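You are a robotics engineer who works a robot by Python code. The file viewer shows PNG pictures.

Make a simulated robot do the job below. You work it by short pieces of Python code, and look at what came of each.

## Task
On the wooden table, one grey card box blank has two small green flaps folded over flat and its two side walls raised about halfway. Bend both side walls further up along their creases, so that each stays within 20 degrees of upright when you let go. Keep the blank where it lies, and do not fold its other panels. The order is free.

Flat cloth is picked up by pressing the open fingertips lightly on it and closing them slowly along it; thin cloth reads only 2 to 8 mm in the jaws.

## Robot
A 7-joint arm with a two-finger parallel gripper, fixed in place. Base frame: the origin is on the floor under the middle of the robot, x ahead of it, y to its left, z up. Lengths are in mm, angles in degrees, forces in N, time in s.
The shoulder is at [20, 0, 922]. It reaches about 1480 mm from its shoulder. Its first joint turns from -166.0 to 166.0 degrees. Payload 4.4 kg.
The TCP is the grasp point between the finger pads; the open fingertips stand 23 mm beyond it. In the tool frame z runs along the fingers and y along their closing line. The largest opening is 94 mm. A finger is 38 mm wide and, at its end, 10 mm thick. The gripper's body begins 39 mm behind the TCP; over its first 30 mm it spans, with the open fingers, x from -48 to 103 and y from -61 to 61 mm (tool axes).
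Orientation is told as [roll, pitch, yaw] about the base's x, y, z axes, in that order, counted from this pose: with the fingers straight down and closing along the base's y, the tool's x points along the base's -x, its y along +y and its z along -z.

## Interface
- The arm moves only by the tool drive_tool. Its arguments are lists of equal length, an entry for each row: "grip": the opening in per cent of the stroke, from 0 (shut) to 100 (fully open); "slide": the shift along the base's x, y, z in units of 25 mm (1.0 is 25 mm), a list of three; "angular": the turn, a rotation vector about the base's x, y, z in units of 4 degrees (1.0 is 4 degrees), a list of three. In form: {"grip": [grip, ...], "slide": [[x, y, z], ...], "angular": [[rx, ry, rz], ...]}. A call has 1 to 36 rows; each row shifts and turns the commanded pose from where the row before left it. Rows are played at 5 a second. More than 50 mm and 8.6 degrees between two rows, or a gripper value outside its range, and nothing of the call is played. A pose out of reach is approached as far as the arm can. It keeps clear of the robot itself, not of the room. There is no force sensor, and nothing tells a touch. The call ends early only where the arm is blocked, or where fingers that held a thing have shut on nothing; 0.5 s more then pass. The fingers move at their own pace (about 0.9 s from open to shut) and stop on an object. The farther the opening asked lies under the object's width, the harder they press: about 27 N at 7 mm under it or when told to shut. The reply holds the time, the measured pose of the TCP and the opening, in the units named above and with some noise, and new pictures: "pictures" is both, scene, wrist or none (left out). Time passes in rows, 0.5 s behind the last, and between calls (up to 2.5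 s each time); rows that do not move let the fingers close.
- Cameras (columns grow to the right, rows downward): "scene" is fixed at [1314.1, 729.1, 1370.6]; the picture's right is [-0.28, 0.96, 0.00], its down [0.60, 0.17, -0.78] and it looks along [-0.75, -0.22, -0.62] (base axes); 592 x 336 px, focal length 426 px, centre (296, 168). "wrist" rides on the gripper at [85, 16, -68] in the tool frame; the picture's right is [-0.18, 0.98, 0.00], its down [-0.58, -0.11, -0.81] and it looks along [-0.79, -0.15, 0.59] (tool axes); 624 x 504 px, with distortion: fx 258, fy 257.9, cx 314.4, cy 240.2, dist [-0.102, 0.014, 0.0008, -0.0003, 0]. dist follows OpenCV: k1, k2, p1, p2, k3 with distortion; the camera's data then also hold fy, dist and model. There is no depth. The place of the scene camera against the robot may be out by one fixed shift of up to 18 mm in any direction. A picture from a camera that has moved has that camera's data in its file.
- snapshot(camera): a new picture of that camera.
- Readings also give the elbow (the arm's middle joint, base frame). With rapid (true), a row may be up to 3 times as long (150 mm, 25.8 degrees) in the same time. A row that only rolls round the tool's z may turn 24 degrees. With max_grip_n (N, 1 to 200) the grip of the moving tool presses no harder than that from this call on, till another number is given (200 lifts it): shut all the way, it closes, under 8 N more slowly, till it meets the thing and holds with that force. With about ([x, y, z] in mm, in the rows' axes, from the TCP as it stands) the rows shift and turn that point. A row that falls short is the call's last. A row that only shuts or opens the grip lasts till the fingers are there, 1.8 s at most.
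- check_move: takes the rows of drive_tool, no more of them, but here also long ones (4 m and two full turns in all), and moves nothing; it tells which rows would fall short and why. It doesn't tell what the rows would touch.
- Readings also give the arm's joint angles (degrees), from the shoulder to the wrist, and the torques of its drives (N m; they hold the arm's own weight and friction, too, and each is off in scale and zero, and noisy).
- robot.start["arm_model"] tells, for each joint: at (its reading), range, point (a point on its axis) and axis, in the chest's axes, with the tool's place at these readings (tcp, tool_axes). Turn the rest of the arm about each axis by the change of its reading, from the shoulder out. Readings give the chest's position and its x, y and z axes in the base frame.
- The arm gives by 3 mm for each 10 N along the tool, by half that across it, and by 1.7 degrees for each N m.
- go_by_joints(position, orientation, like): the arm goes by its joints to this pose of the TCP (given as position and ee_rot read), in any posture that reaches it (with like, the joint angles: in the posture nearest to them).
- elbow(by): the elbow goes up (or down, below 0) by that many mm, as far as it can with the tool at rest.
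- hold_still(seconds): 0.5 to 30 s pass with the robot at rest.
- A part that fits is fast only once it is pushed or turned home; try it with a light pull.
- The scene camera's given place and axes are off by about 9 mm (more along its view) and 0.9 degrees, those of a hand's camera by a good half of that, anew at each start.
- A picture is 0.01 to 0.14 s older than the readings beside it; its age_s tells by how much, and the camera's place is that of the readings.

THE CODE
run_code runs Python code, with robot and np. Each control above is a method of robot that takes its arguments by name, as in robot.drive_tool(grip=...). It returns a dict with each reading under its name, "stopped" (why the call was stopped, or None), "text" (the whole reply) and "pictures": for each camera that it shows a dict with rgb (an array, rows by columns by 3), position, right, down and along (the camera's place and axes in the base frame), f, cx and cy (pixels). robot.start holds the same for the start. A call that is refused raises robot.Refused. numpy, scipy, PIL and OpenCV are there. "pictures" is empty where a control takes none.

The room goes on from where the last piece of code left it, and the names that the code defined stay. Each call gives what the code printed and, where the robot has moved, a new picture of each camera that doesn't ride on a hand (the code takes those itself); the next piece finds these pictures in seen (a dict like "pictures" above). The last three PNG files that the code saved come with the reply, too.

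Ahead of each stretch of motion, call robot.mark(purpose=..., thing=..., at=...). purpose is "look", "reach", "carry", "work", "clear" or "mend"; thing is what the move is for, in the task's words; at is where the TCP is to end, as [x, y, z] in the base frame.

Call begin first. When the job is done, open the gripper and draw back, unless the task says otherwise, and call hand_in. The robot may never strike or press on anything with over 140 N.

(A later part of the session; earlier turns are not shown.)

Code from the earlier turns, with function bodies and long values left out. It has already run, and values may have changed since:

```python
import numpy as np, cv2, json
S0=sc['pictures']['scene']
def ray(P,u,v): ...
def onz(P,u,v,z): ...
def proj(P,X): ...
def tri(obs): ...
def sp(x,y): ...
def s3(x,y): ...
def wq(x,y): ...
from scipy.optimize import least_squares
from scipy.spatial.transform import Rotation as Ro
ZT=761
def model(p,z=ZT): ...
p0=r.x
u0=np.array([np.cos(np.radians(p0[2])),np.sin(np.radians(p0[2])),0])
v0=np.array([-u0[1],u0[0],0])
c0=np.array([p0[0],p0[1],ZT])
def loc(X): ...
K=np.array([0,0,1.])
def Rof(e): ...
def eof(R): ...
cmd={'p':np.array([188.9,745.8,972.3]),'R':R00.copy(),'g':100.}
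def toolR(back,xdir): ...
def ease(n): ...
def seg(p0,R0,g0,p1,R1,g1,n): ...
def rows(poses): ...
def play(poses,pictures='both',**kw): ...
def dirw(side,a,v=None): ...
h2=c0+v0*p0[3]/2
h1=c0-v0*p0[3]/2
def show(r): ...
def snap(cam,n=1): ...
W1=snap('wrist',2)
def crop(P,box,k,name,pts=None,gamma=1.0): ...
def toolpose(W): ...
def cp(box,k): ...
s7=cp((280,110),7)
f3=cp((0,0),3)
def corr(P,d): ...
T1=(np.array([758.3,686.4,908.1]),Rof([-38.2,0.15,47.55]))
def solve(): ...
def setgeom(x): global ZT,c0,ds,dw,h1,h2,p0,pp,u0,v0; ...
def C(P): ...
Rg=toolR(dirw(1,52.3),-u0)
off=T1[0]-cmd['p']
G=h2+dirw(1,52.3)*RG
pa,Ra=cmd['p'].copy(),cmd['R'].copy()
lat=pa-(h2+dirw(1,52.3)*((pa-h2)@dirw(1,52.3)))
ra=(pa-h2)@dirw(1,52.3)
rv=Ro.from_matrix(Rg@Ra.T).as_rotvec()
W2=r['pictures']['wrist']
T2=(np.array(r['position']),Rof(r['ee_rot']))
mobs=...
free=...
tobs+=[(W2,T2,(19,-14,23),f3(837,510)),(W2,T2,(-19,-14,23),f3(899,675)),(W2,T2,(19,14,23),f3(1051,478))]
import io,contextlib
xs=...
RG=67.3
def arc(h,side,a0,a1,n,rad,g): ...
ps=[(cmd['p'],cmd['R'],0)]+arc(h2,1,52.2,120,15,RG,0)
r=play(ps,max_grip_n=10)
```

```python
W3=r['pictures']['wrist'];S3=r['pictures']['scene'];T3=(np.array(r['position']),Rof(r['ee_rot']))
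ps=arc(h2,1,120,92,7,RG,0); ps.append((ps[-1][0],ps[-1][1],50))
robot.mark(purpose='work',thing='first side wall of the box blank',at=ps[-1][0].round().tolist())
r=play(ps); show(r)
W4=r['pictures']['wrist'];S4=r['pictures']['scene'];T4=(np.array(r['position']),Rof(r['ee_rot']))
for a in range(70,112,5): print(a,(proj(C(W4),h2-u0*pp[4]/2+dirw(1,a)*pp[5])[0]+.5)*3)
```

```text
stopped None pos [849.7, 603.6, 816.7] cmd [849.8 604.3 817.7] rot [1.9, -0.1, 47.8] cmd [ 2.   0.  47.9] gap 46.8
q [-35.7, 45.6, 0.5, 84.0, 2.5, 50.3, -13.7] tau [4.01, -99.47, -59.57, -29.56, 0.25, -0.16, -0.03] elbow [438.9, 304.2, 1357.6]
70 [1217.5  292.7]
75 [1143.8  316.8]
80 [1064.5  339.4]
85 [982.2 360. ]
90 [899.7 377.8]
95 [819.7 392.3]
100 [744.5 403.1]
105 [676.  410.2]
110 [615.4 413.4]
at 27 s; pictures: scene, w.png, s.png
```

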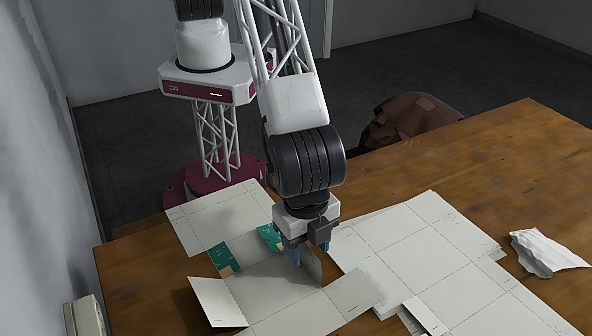

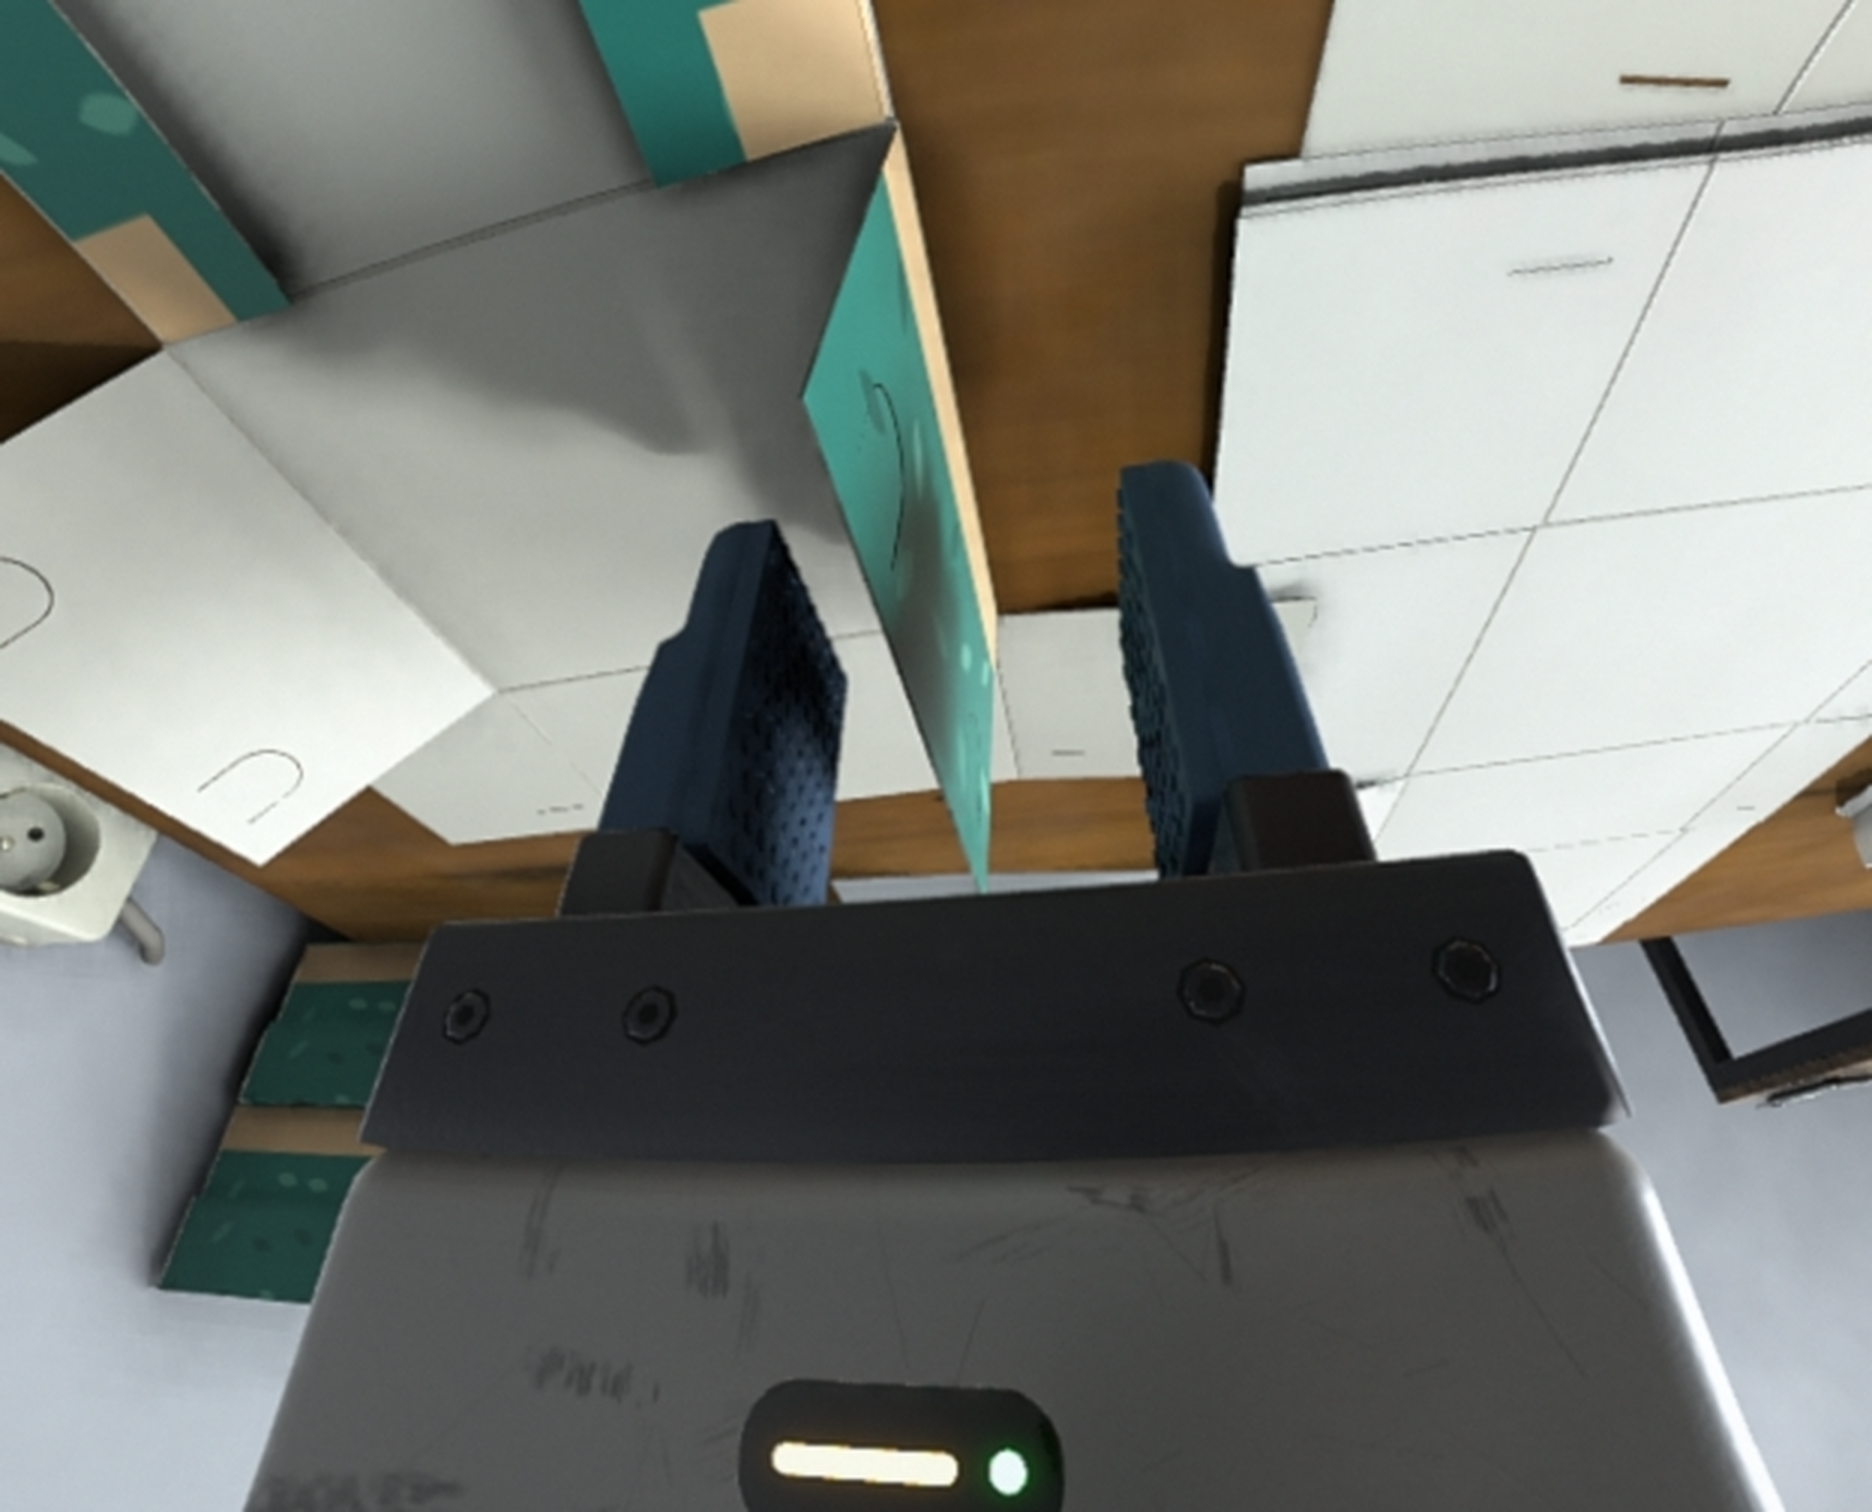

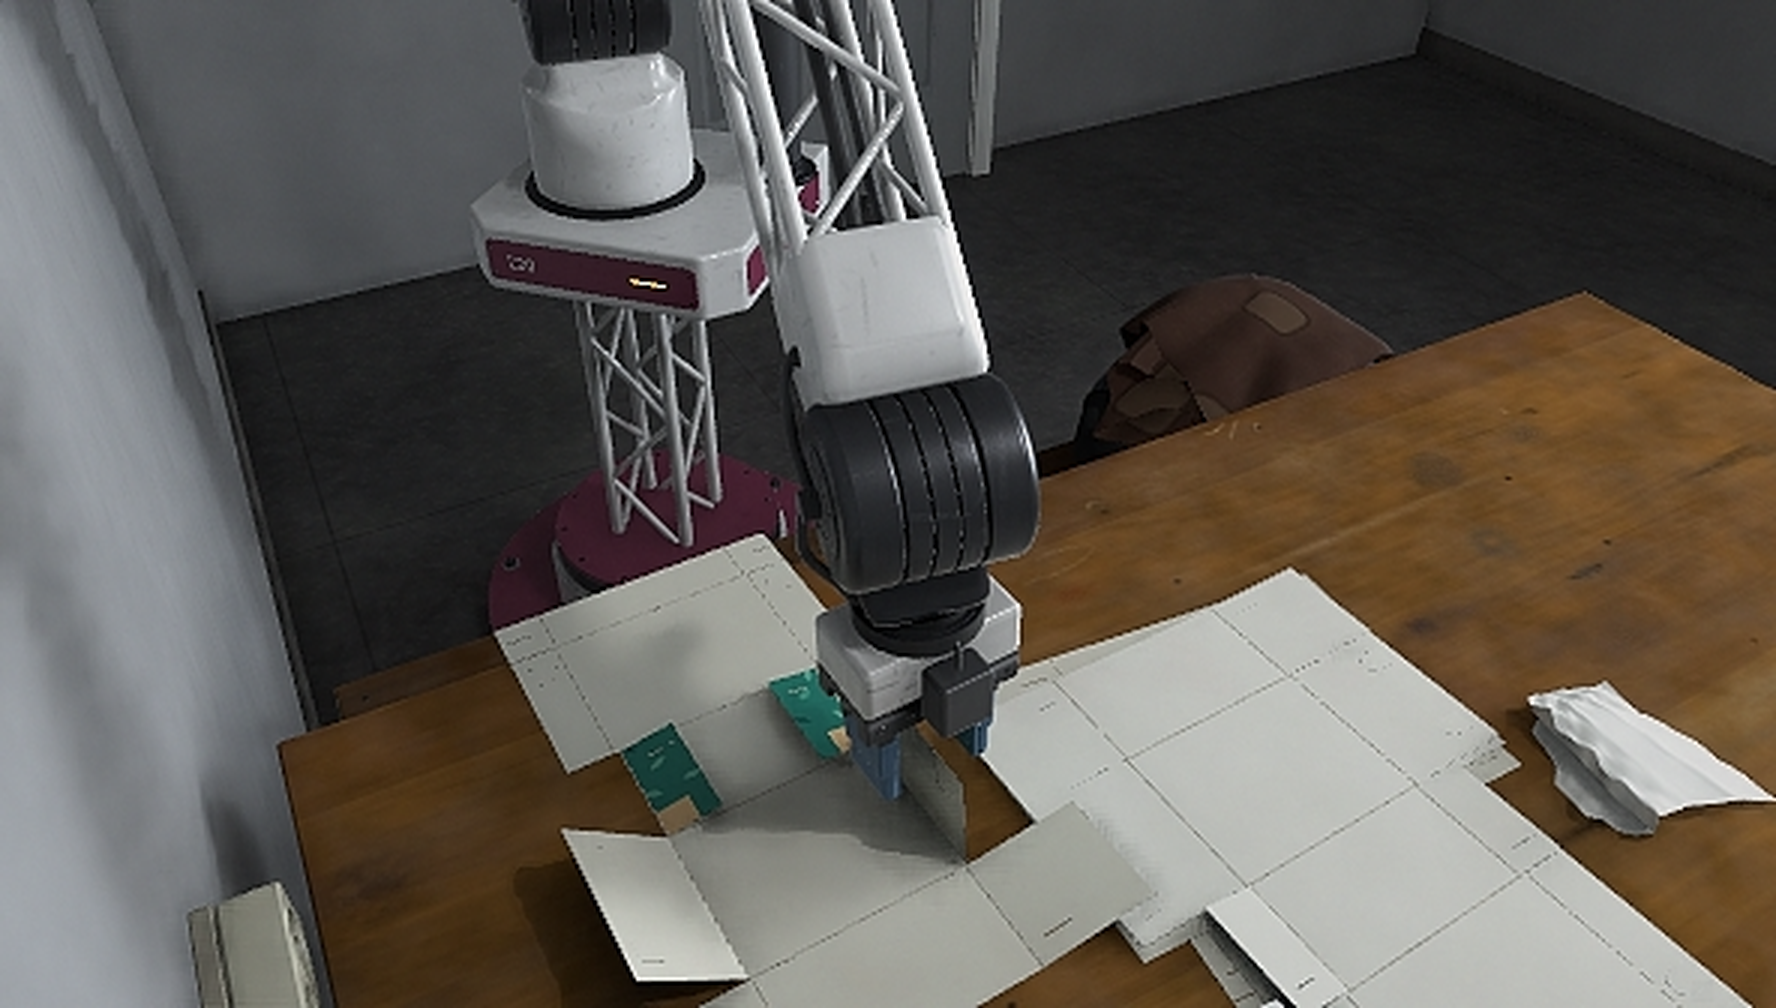

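```python
W5=snap('wrist',2)
crop(W5,(0,0,400,320),4,'w.png',proj(C(W5),model(np.r_[pp[:7],95.5],ZT)))
def refit(ob,init):
    def res(x):
        M=model(np.r_[x[:3],pp[3:6],x[3:5]],ZT)
        return np.concatenate([(proj(C(P),M[i])[0]-q) for P,i,q in ob]+[(x[3:5]-init)*0.001])
    q=least_squares(res,np.r_[pp[:3],init]); print(q.x,q.fun); return q.x
x4=refit([(W4,0,f3(163,347)),(W4,1,f3(895,121)),(W4,2,f3(997,615)),(W4,3,f3(498,691)),(W4,5,f3(261,865)),(W4,6,f3(802,398))],[40,95])
from scipy.interpolate import CubicSpline
un=np.array([np.cos(np.radians(x4[2])),np.sin(np.radians(x4[2])),0]); vn=np.array([-un[1],un[0],0])
h1n=np.array([x4[0],x4[1],ZT])-vn*pp[3]/2; print(loc(h1n),loc(h1))
B0=58; RG2=65
e=loc(h1+dirw(-1,B0)*RG2); s0=loc(cmd['p'])
wp=np.array([(s0[1],s0[2],88,50),(63,102,88,50),(36,124,86,55),(-50,123,76,70),(-108,97,66,76),(-112,73,61,76),(e[1],e[2],B0,70)])
d=np.r_[0,np.cumsum(np.linalg.norm(np.diff(wp[:,:2],axis=0),axis=1))]
cs=CubicSpline(d,wp,bc_type='natural')
st=np.array([6,12,17,21,25,28,28,27,24,20,16,13,11,9,7,4.]); ss=np.cumsum(st)/st.sum()*d[-1]
def clear(v,z,b,g):
    back=np.array([-np.cos(np.radians(b)),np.sin(np.radians(b))]); y=np.array([back[1],-back[0]]); p=np.array([v,z]); hg=g*.47
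    F=np.array([p+back*t+y*s*(hg+o) for t in np.linspace(-23,39,32) for s in(1,-1) for o in (0,12)])
    t=np.linspace(0,74,38)[:,None]
    w2=np.array([68.8,0])+t*np.array([np.cos(np.radians(95.5)),np.sin(np.radians(95.5))]); w1=np.array([-69.5,0])+t*np.array([-np.cos(np.radians(39.5)),np.sin(np.radians(39.5))])
    D=lambda w:np.linalg.norm(F[:,None]-w[None],axis=2).min()
    return np.array([D(w2),D(w1),F[:,1].min(),(p+back*177)[0]-76+311])
for s_ in ss: print(cs(s_),clear(*cs(s_)))
PT=[(c0+v0*q[0]+K*q[1],toolR(dirw(-1,q[2]),-u0),q[3]) for q in cs(ss)]
print(robot.check_move(**rows(PT+arc(h1,-1,B0,117,13,RG2,70)))['text'])
```

```text
[899.9 558.8  47.9  37.3  95.2] [-0.5  1.5  1.2  0.1  0.6  0.8 -0.7  2.3 -1.1  0.1 -0.1 -0.9 -0.   0. ]
[ -0.2 -70.    0. ] [ -0.  -68.8   0. ]
[66.8 73.5 88.1 49.8] [ 18.3 113.   49.4 295.9]
[66.9 85.8 88.2 49.5] [ 17.7 119.1  61.7 296.3]
[ 63.2 101.6  88.   50. ] [ 21.6 124.9  77.4 292.1]
[ 49.4 116.7  87.1  52.4] [ 25.2 124.2  91.9 275.4]
[ 26.6 127.2  85.1  56.9] [ 33.6 115.7 101.  246.5]
[ -0.1 130.1  82.2  62.1] [ 43.1  98.7 101.7 210.9]
[-27.8 127.   78.8  66.9] [ 57.8  76.4  96.  172.8]
[-56.  121.9  75.3  70.7] [ 77.8  52.5  88.2 133.9]
[-81.2 116.2  72.   73.2] [98.1 33.9 79.9 99. ]
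[-98.7 107.5  68.8  74.8] [112.1  23.3  69.   72.3]
[-108.5   96.2   65.8   76.1] [119.1  14.4  55.6  54. ]
[-112.3   83.7   63.1   76.8] [121.3   7.5  41.5  42.5]
[-111.9   72.8   61.    76. ] [120.8  10.4  29.5  37.1]
[-108.9   64.5   59.5   73.8] [118.8  10.6  21.   36.3]
[-105.4   58.5   58.5   71.4] [116.7   9.5  15.1  37.2]
[-103.2   55.1   58.    70. ] [115.5   8.8  11.8  38. ]
every row is in reach
at 27 s; pictures: scene, w.png
```

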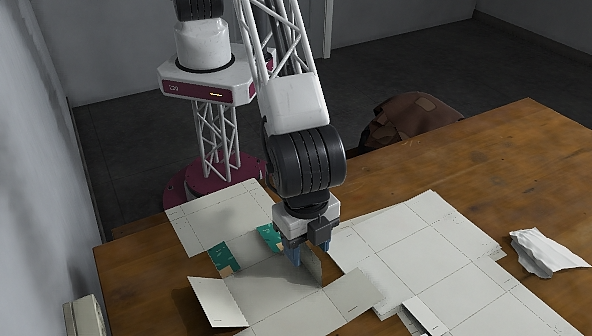

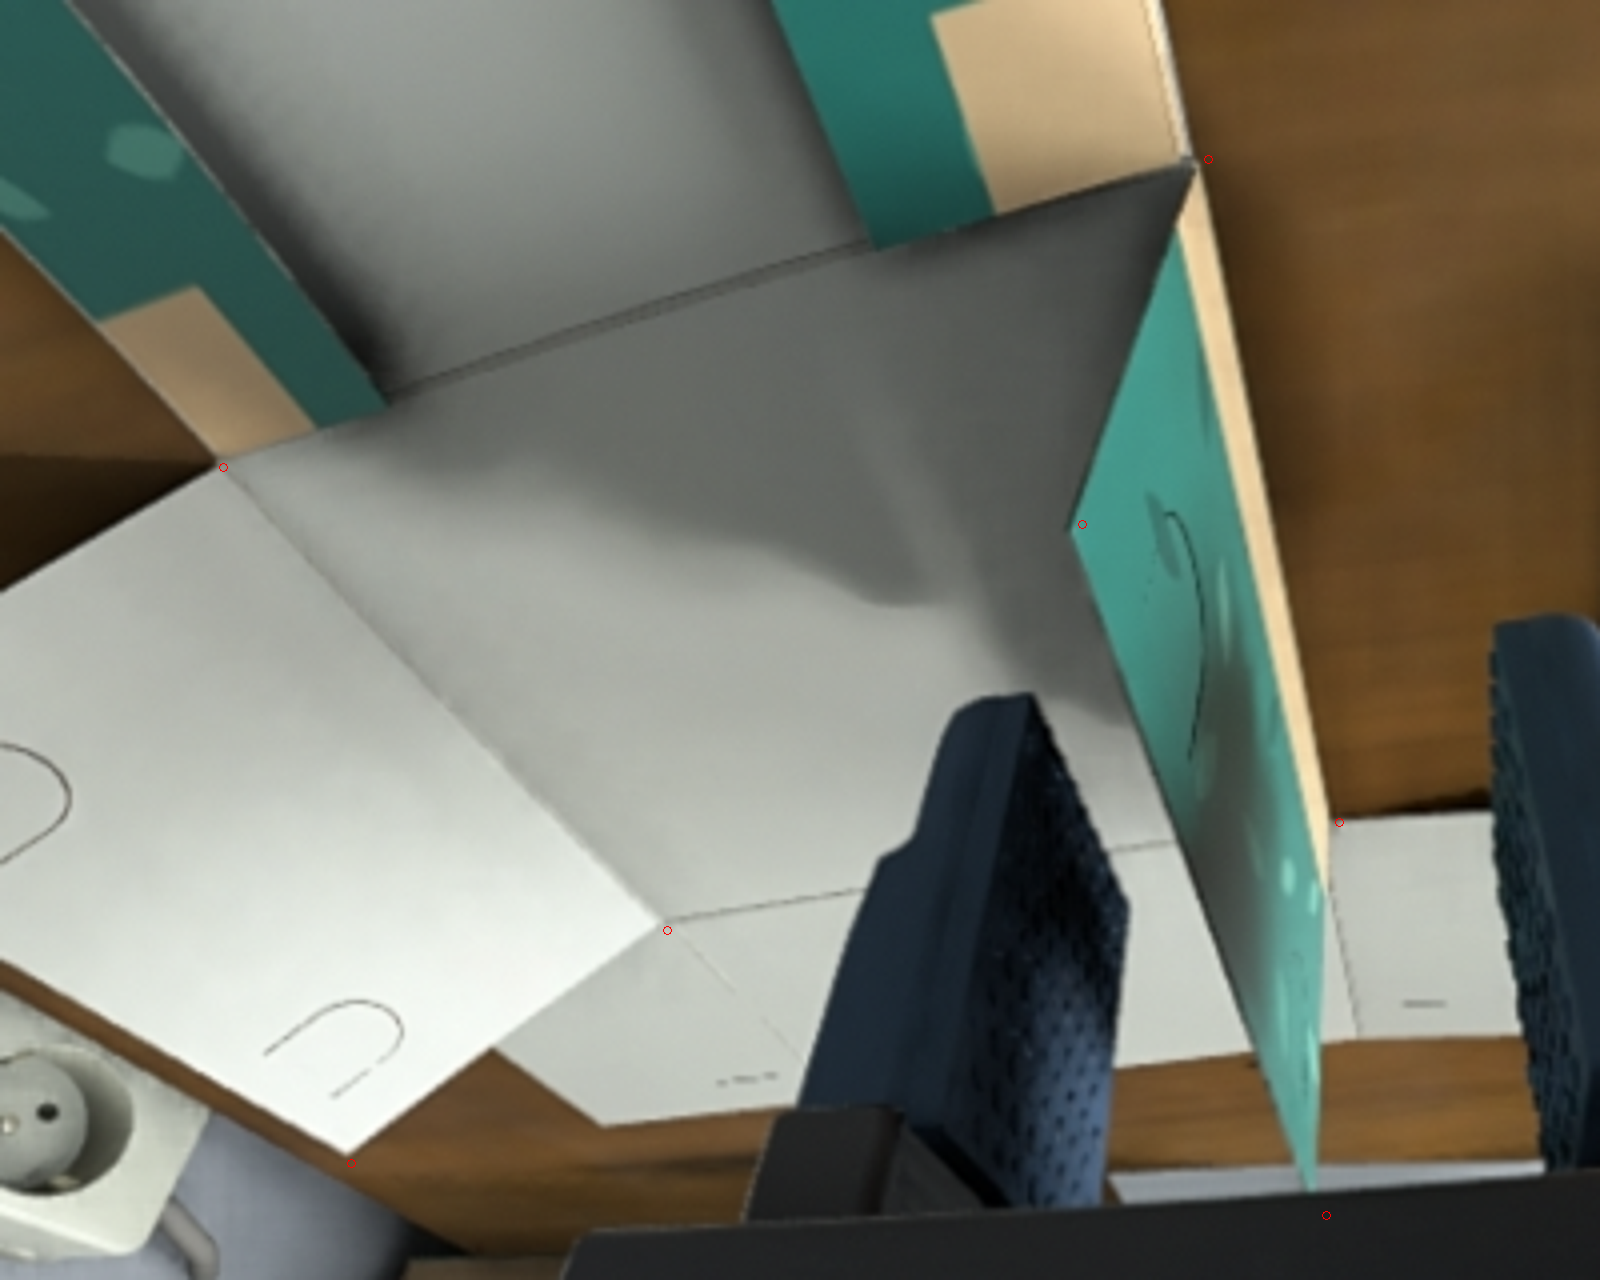

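```python
a=tri([(C(W1),*f3(550,424)),(C(W2),*f3(467,542)),(C(W4),*f3(156,965))]); b=tri([(C(W1),*f3(466,597)),(C(W2),*f3(373,741)),(C(W4),*f3(160,1287))])
print(loc(a[0]),a[1],loc(b[0]),b[1])
assert loc(a[0])[1]<-308 and loc(b[0])[1]<-312
h1=h1n.copy()
e=loc(h1+dirw(-1,B0)*RG2)
wp=np.array([(s0[1],s0[2],88,50),(63,102,88,50),(36,124,86,57),(-50,123,76,76),(-110,97,66,82),(-114,73,61.5,80),(e[1],e[2],B0,70)])
d=np.r_[0,np.cumsum(np.linalg.norm(np.diff(wp[:,:2],axis=0),axis=1))]
cs=CubicSpline(d,wp,bc_type='natural'); ss=np.cumsum(st)/st.sum()*d[-1]
PT=[(c0+v0*q[0]+K*q[1],toolR(dirw(-1,q[2]),-u0),max(50,q[3])) for q in cs(ss)]
robot.mark(purpose='reach',thing='second side wall of the box blank',at=PT[-1][0].round().tolist())
r=play(PT); show(r)
W6=r['pictures']['wrist'];S6=r['pictures']['scene'];T6=(np.array(r['position']),Rof(r['ee_rot']))
print((proj(C(W6),model(np.r_[x4[:3],pp[3:6],39.5,95.3],ZT))+.5)*3)
```

```text
[ 146.  -311.4   28.8] [1.0, 0.8, 1.1] [ 211.1 -318.4  147.2] [1.2, 2.0, 2.0]
stopped None pos [974.7, 489.1, 806.4] cmd [976.6 489.8 805.5] rot [32.1, -0.1, 48.0] cmd [32.   0.  47.9] gap 67.2
q [-22.6, 53.9, 0.0, 71.8, 30.3, 71.9, -39.7] tau [4.47, -107.89, -63.6, -30.38, 0.57, 0.52, 0.35] elbow [551.0, 220.4, 1282.0]
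[[ 898.9  128. ]
 [1495.2  -62. ]
 [1389.6  395. ]
 [ 997.6  624.7]
 [ 595.3  427.3]
 [ 886.9  910.5]
 [2010.1  -71.7]
 [1626.9  533.4]]
at 31 s; pictures: scene, w.png, s.png
```

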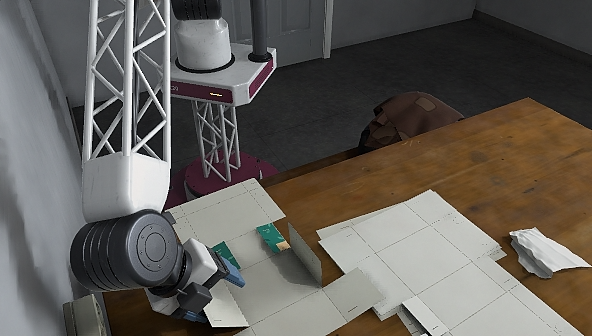

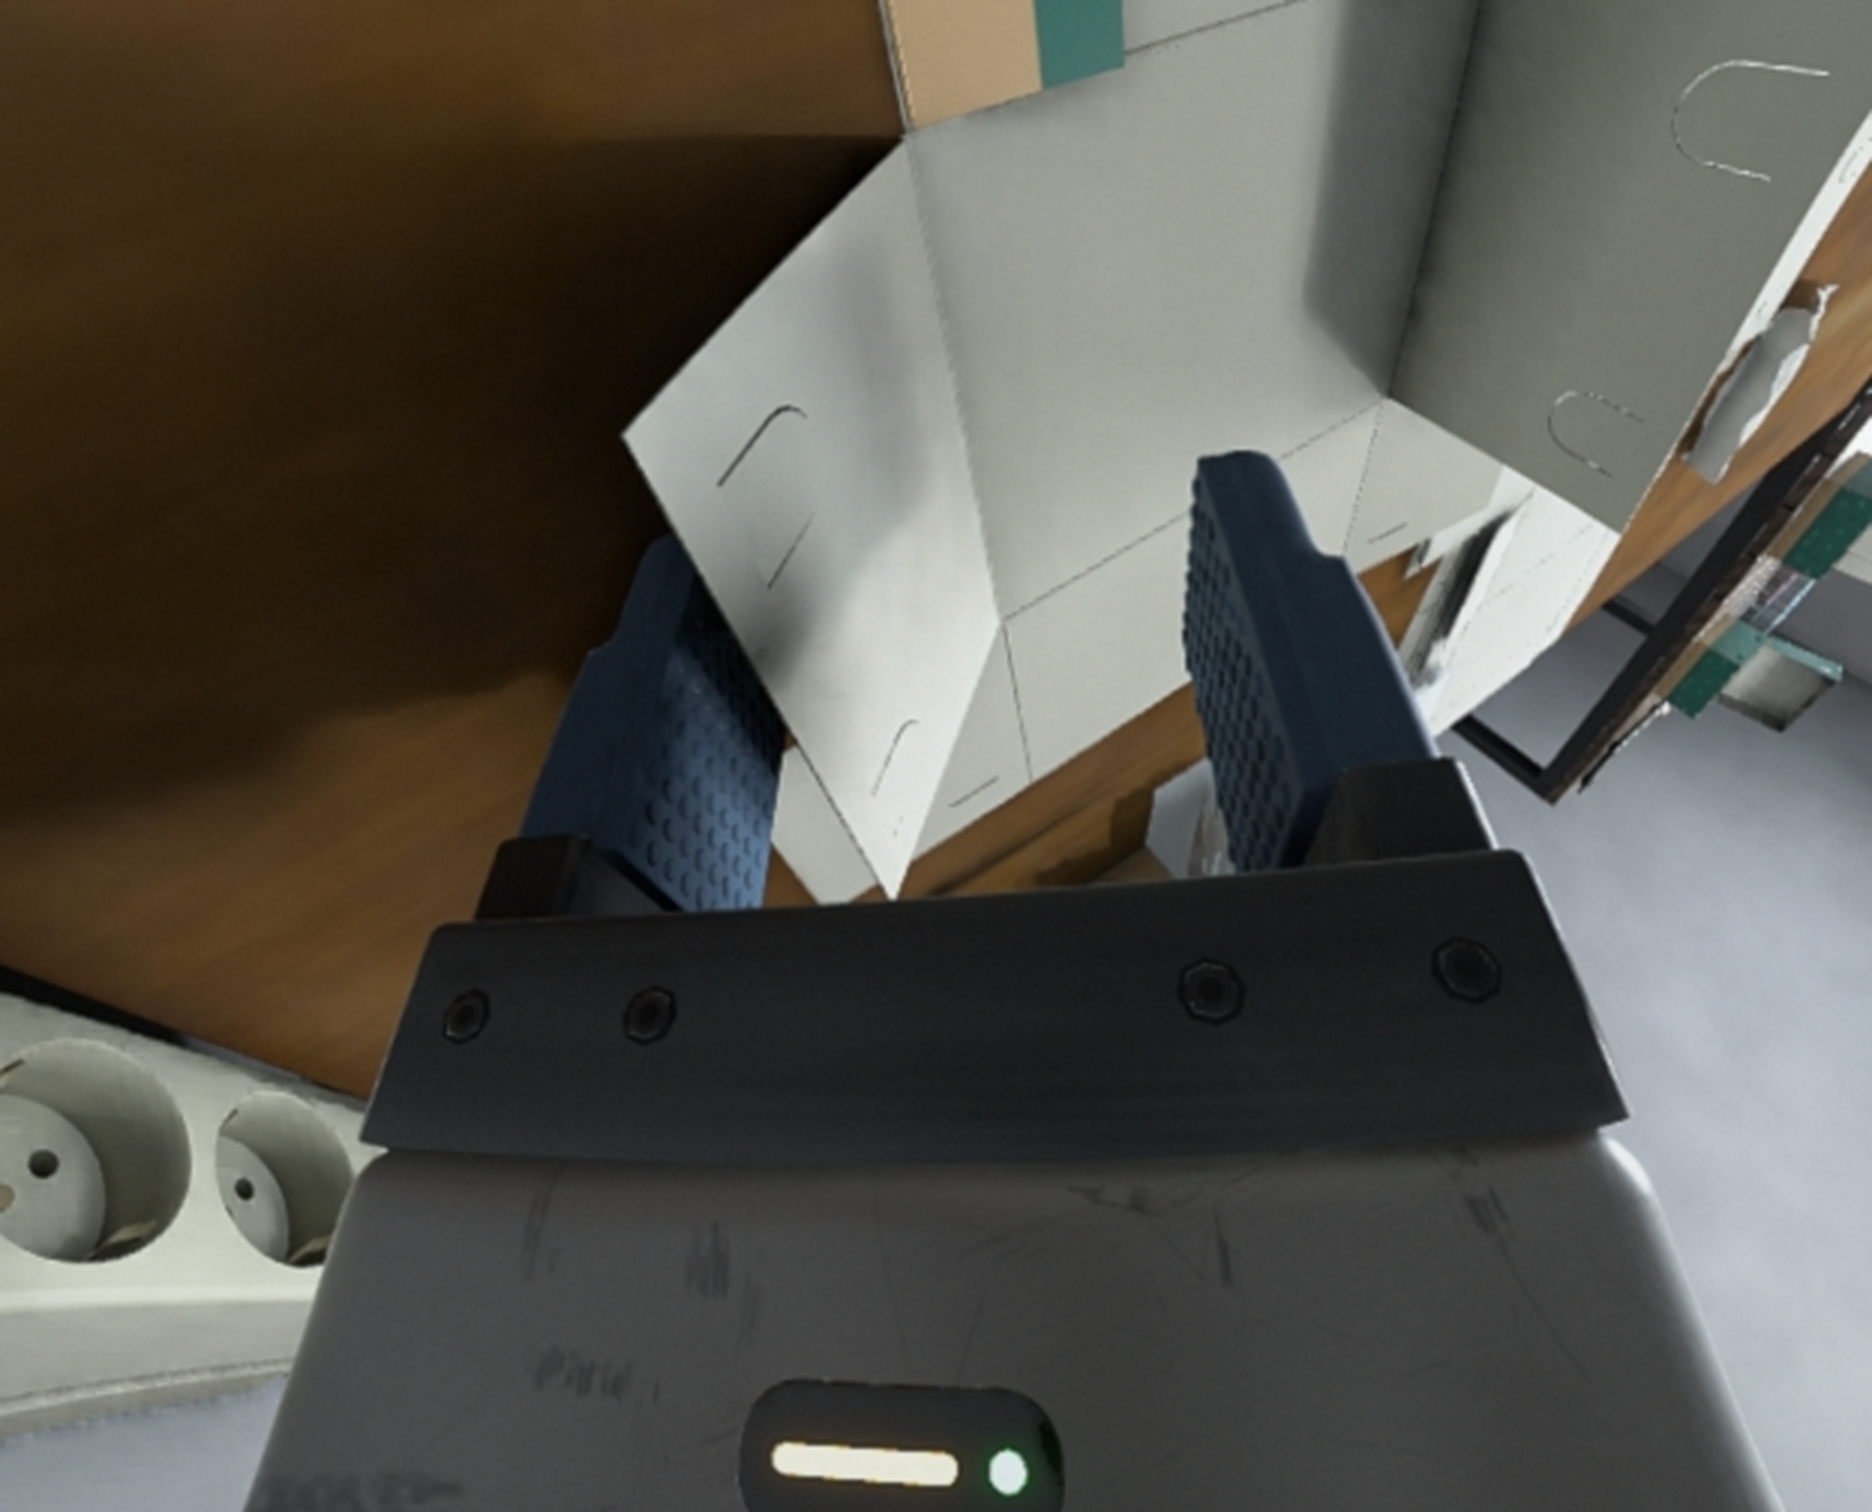

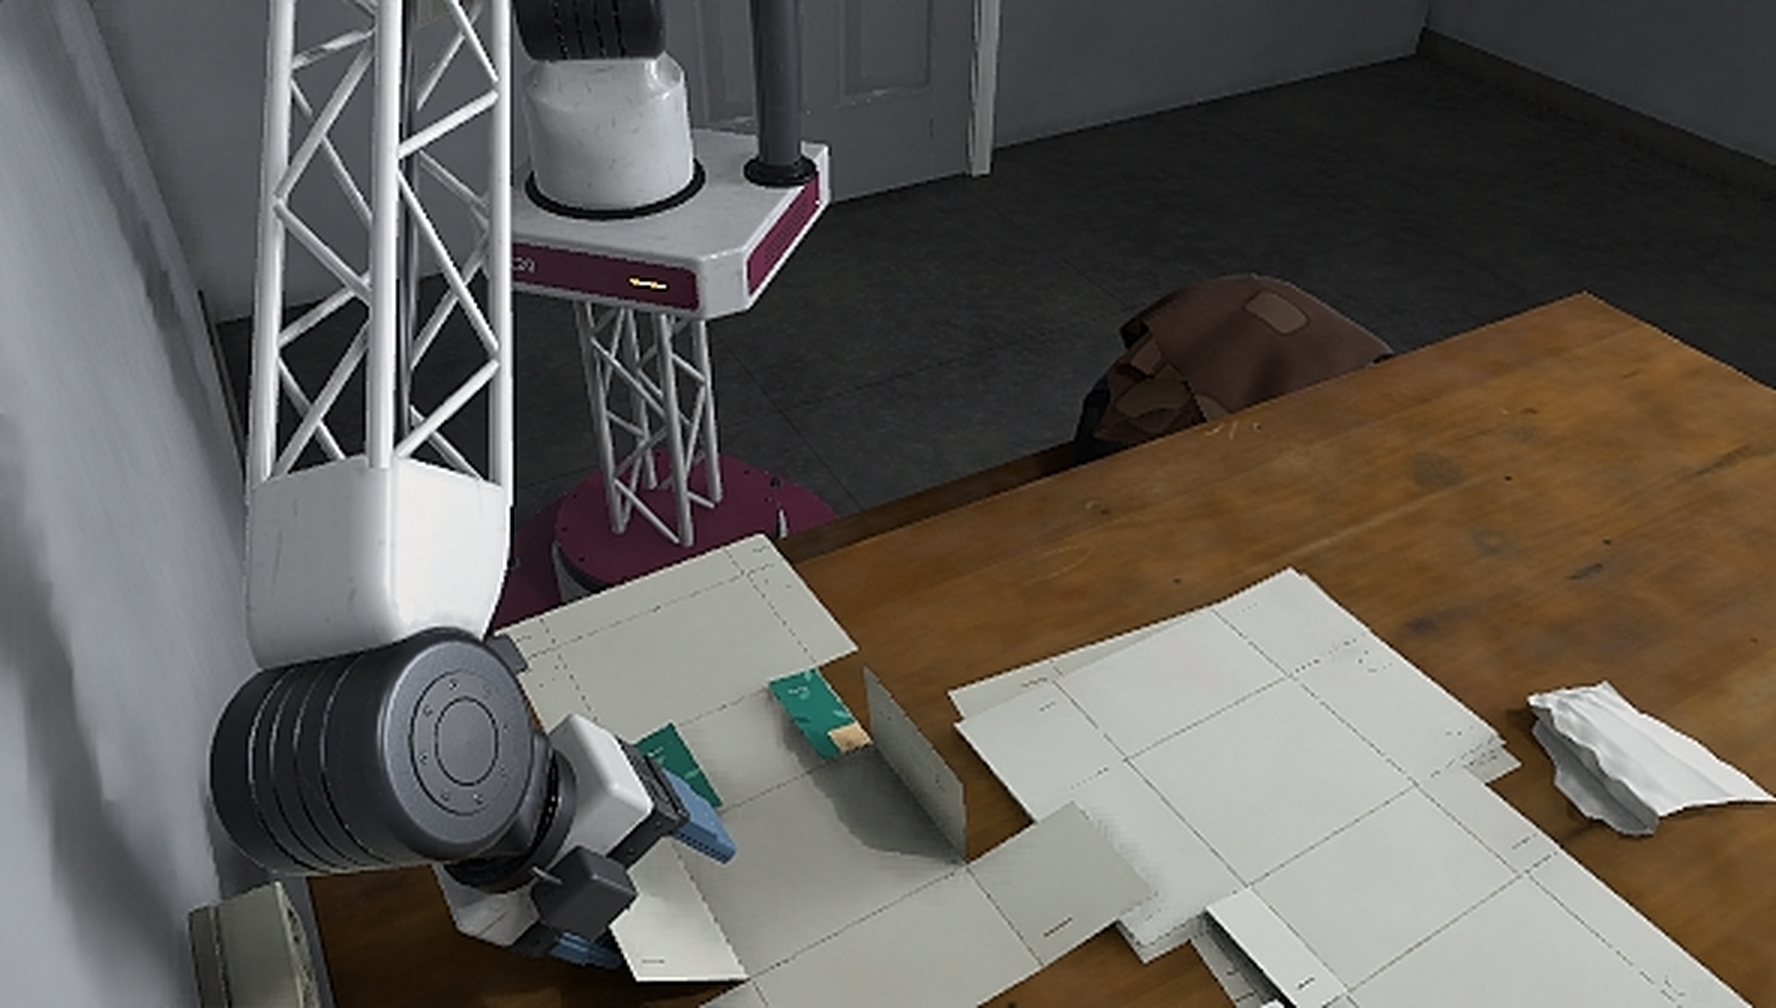

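```python
robot.mark(purpose='work',thing='second side wall of the box blank',at=cmd['p'].round().tolist())
ps=[(cmd['p'],cmd['R'],g) for g in (52,40,28,16,0)]
r=play(ps); show(r)
W7=r['pictures']['wrist'];S7=r['pictures']['scene'];T7=(np.array(r['position']),Rof(r['ee_rot']))
```

```text
stopped None pos [974.4, 489.9, 806.7] cmd [976.6 489.8 805.5] rot [32.2, -0.2, 48.2] cmd [32.   0.  47.9] gap 0.2
q [-22.6, 53.9, 0.0, 71.8, 30.5, 71.9, -39.8] tau [6.17, -102.46, -60.95, -30.26, 0.44, 0.02, 0.08] elbow [551.0, 220.4, 1282.0]
at 36 s; pictures: scene, w.png, s.png
```

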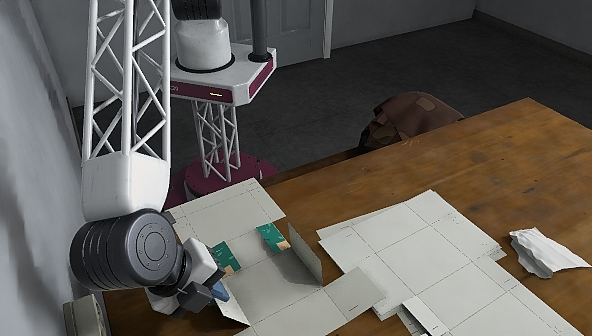

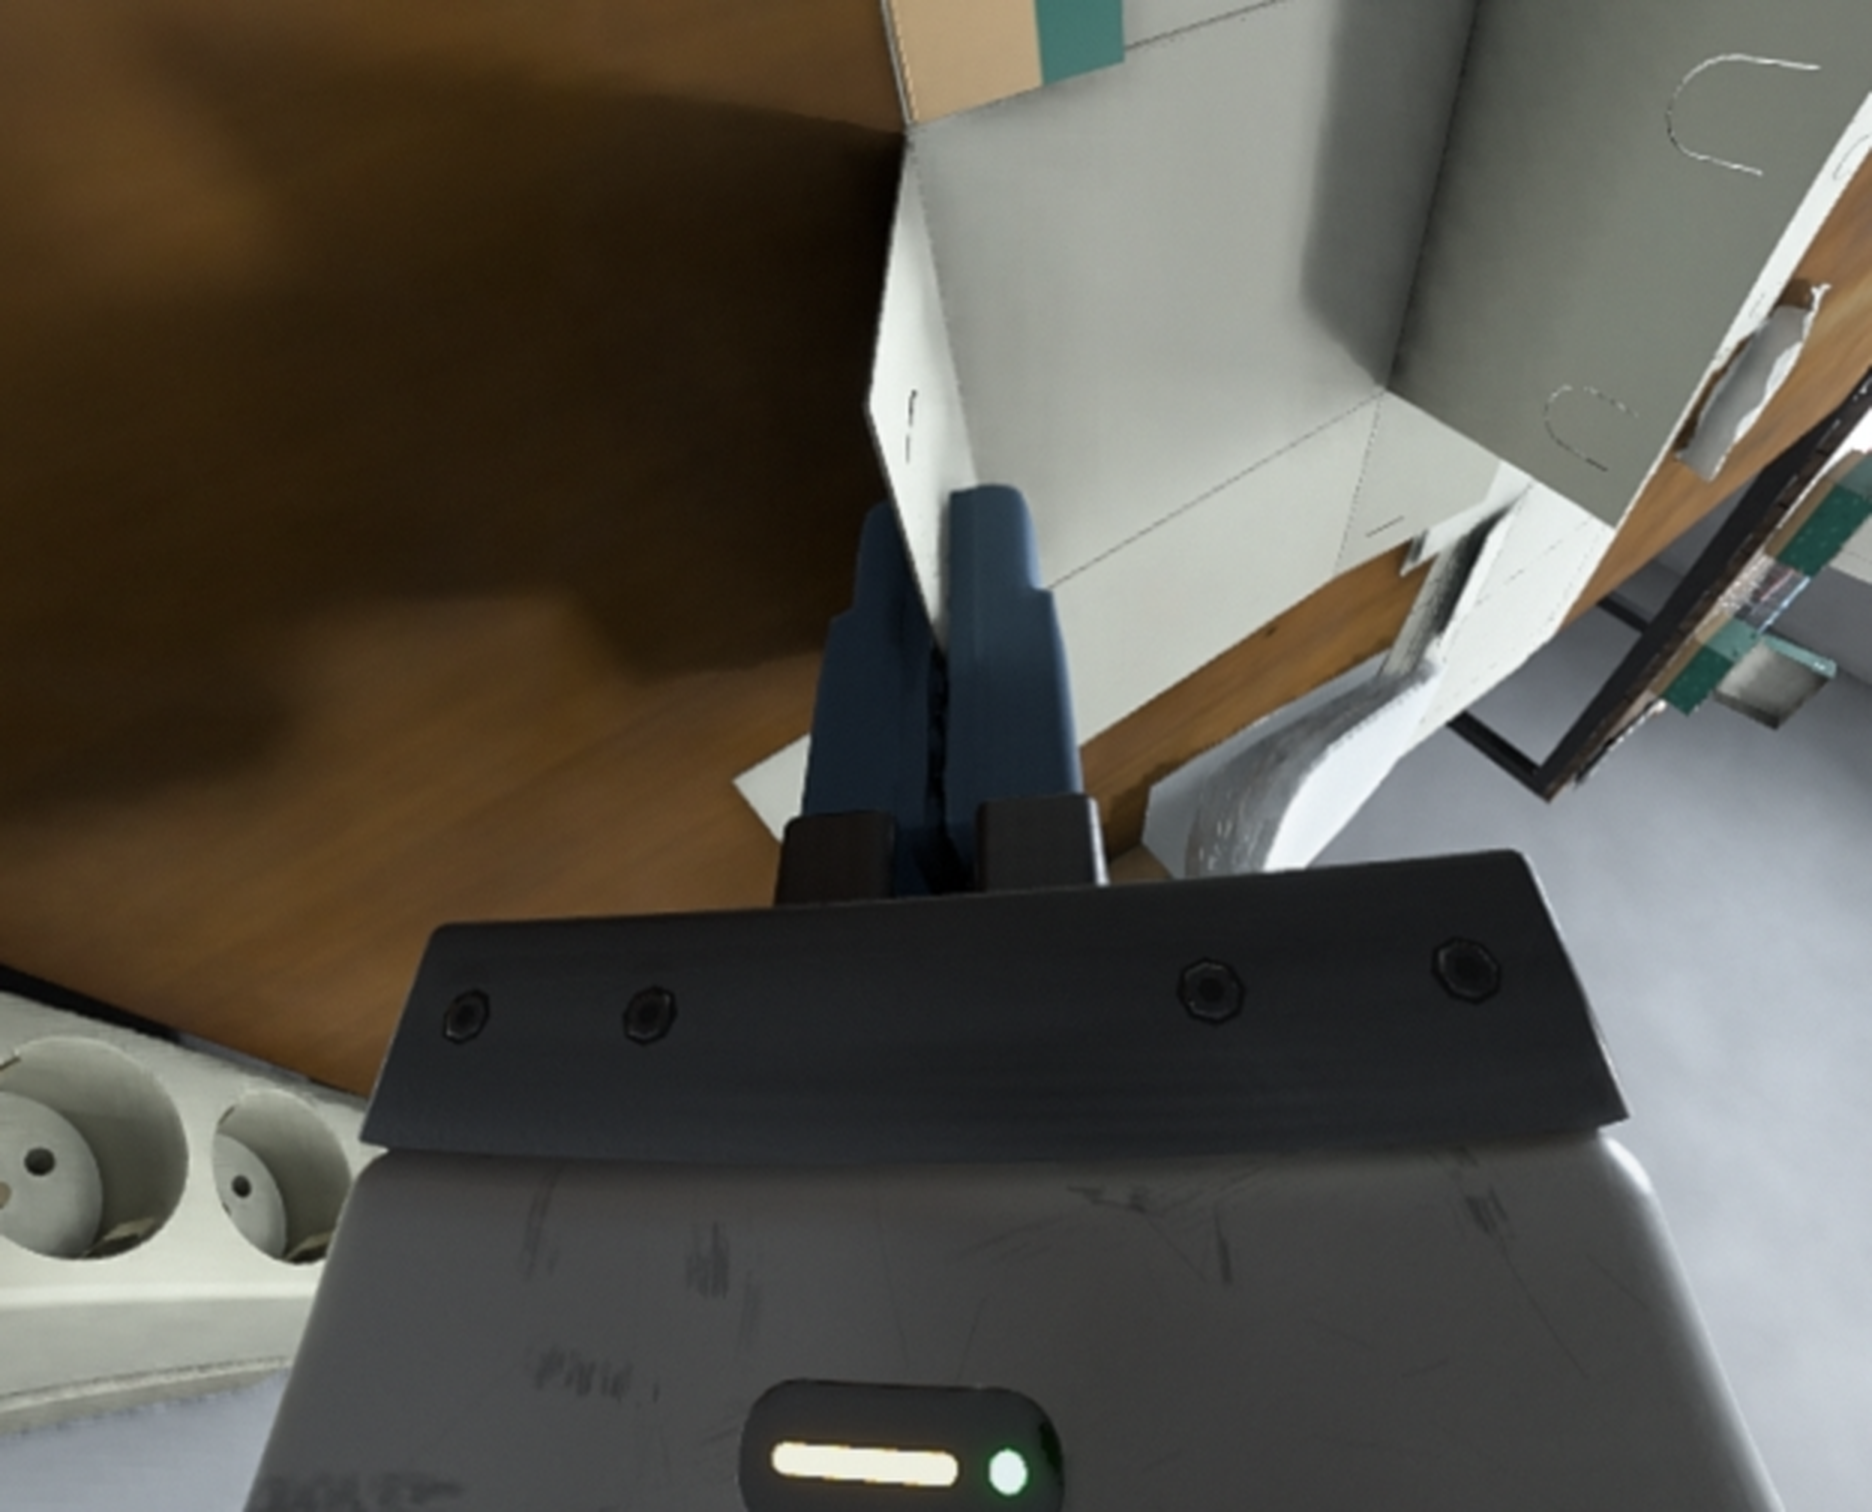

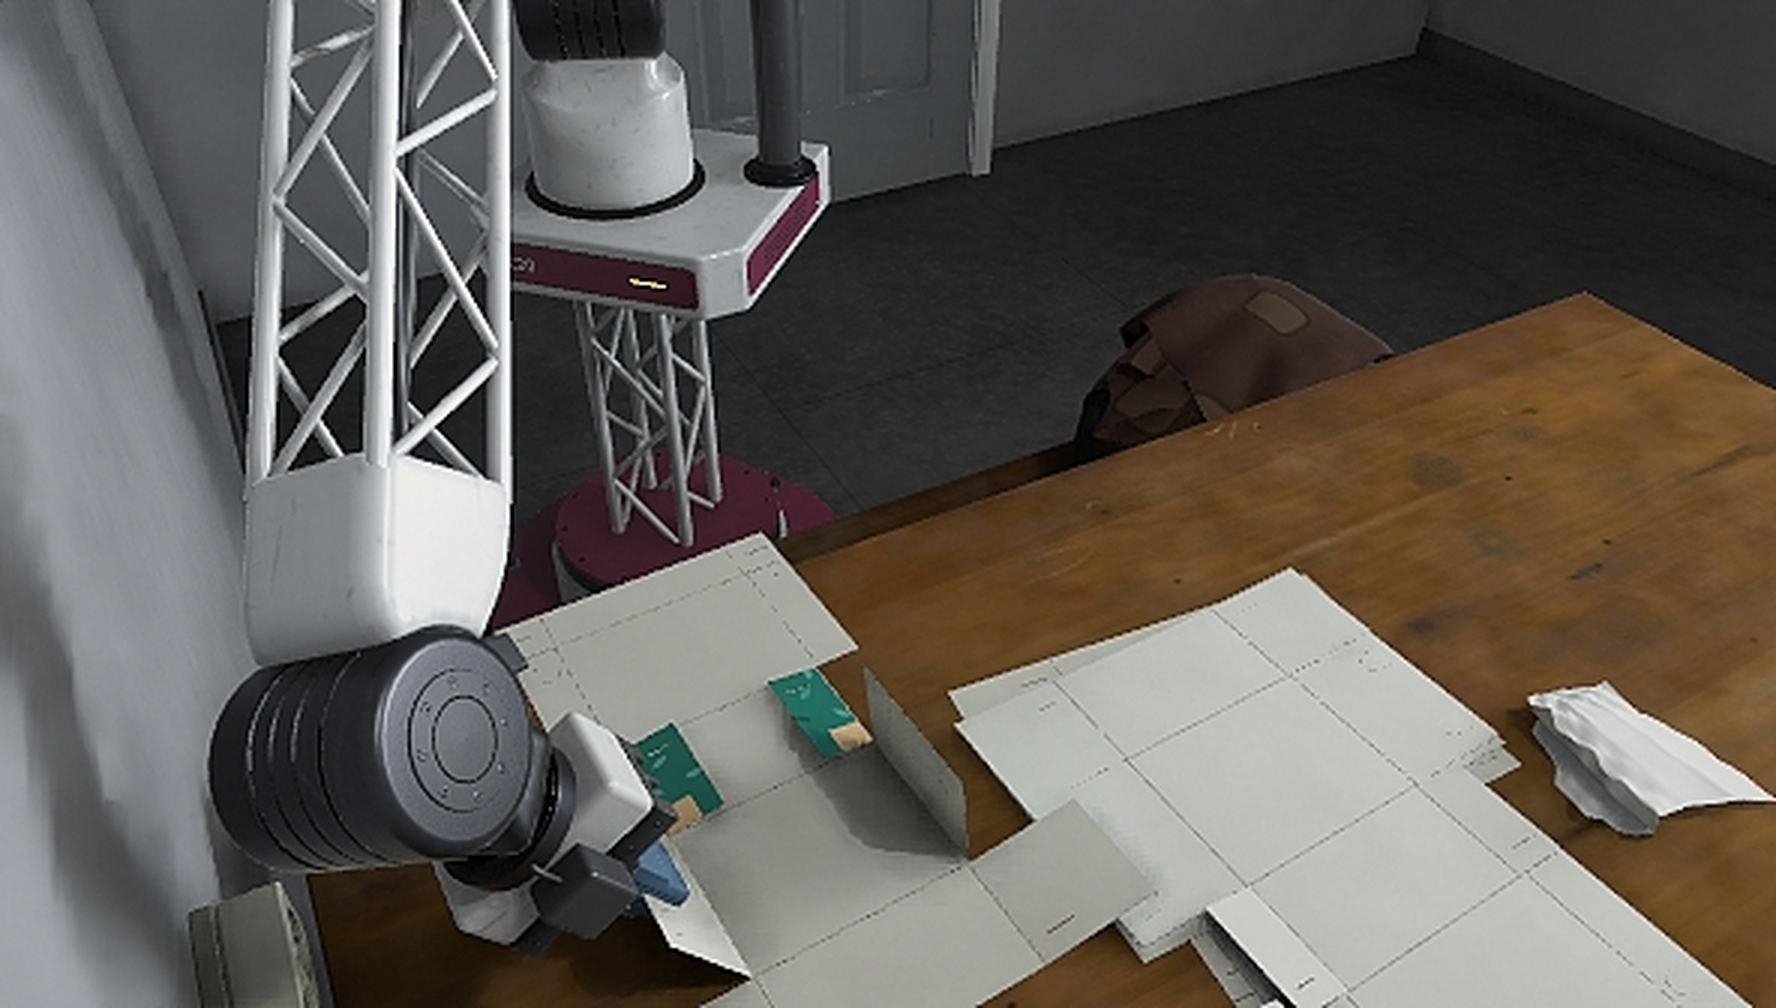

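```python
ps=arc(h1,-1,B0,117,13,RG2,0); ps+=[ps[-1]]*2; ps+=arc(h1,-1,117,92,7,RG2,0); ps.append((ps[-1][0],ps[-1][1],50))
robot.mark(purpose='work',thing='second side wall of the box blank',at=ps[-1][0].round().tolist())
r=play(ps); show(r)
W8=r['pictures']['wrist'];S8=r['pictures']['scene']
for a in range(70,112,5): print(a,(proj(C(W8),h1-u0*pp[4]/2+dirw(-1,a)*pp[5])[0]+.5)*3)
```

```text
stopped None pos [950.0, 513.6, 813.6] cmd [949.2 514.2 815.4] rot [-1.9, 0.0, 48.2] cmd [-2.   0.  47.9] gap 47.4
q [-29.3, 47.1, 2.5, 78.2, -2.3, 51.6, -17.3] tau [4.97, -101.73, -60.67, -29.37, -0.01, -0.01, -0.24] elbow [488.9, 264.1, 1335.5]
70 [557.3 434.1]
75 [611.4 434.6]
80 [674.  431.3]
85 [744.6 424.2]
90 [821.7 413. ]
95 [903.6 398. ]
100 [987.7 379.5]
105 [1071.1  358.2]
110 [1150.9  334.7]
at 41 s; pictures: scene, w.png, s.png
```

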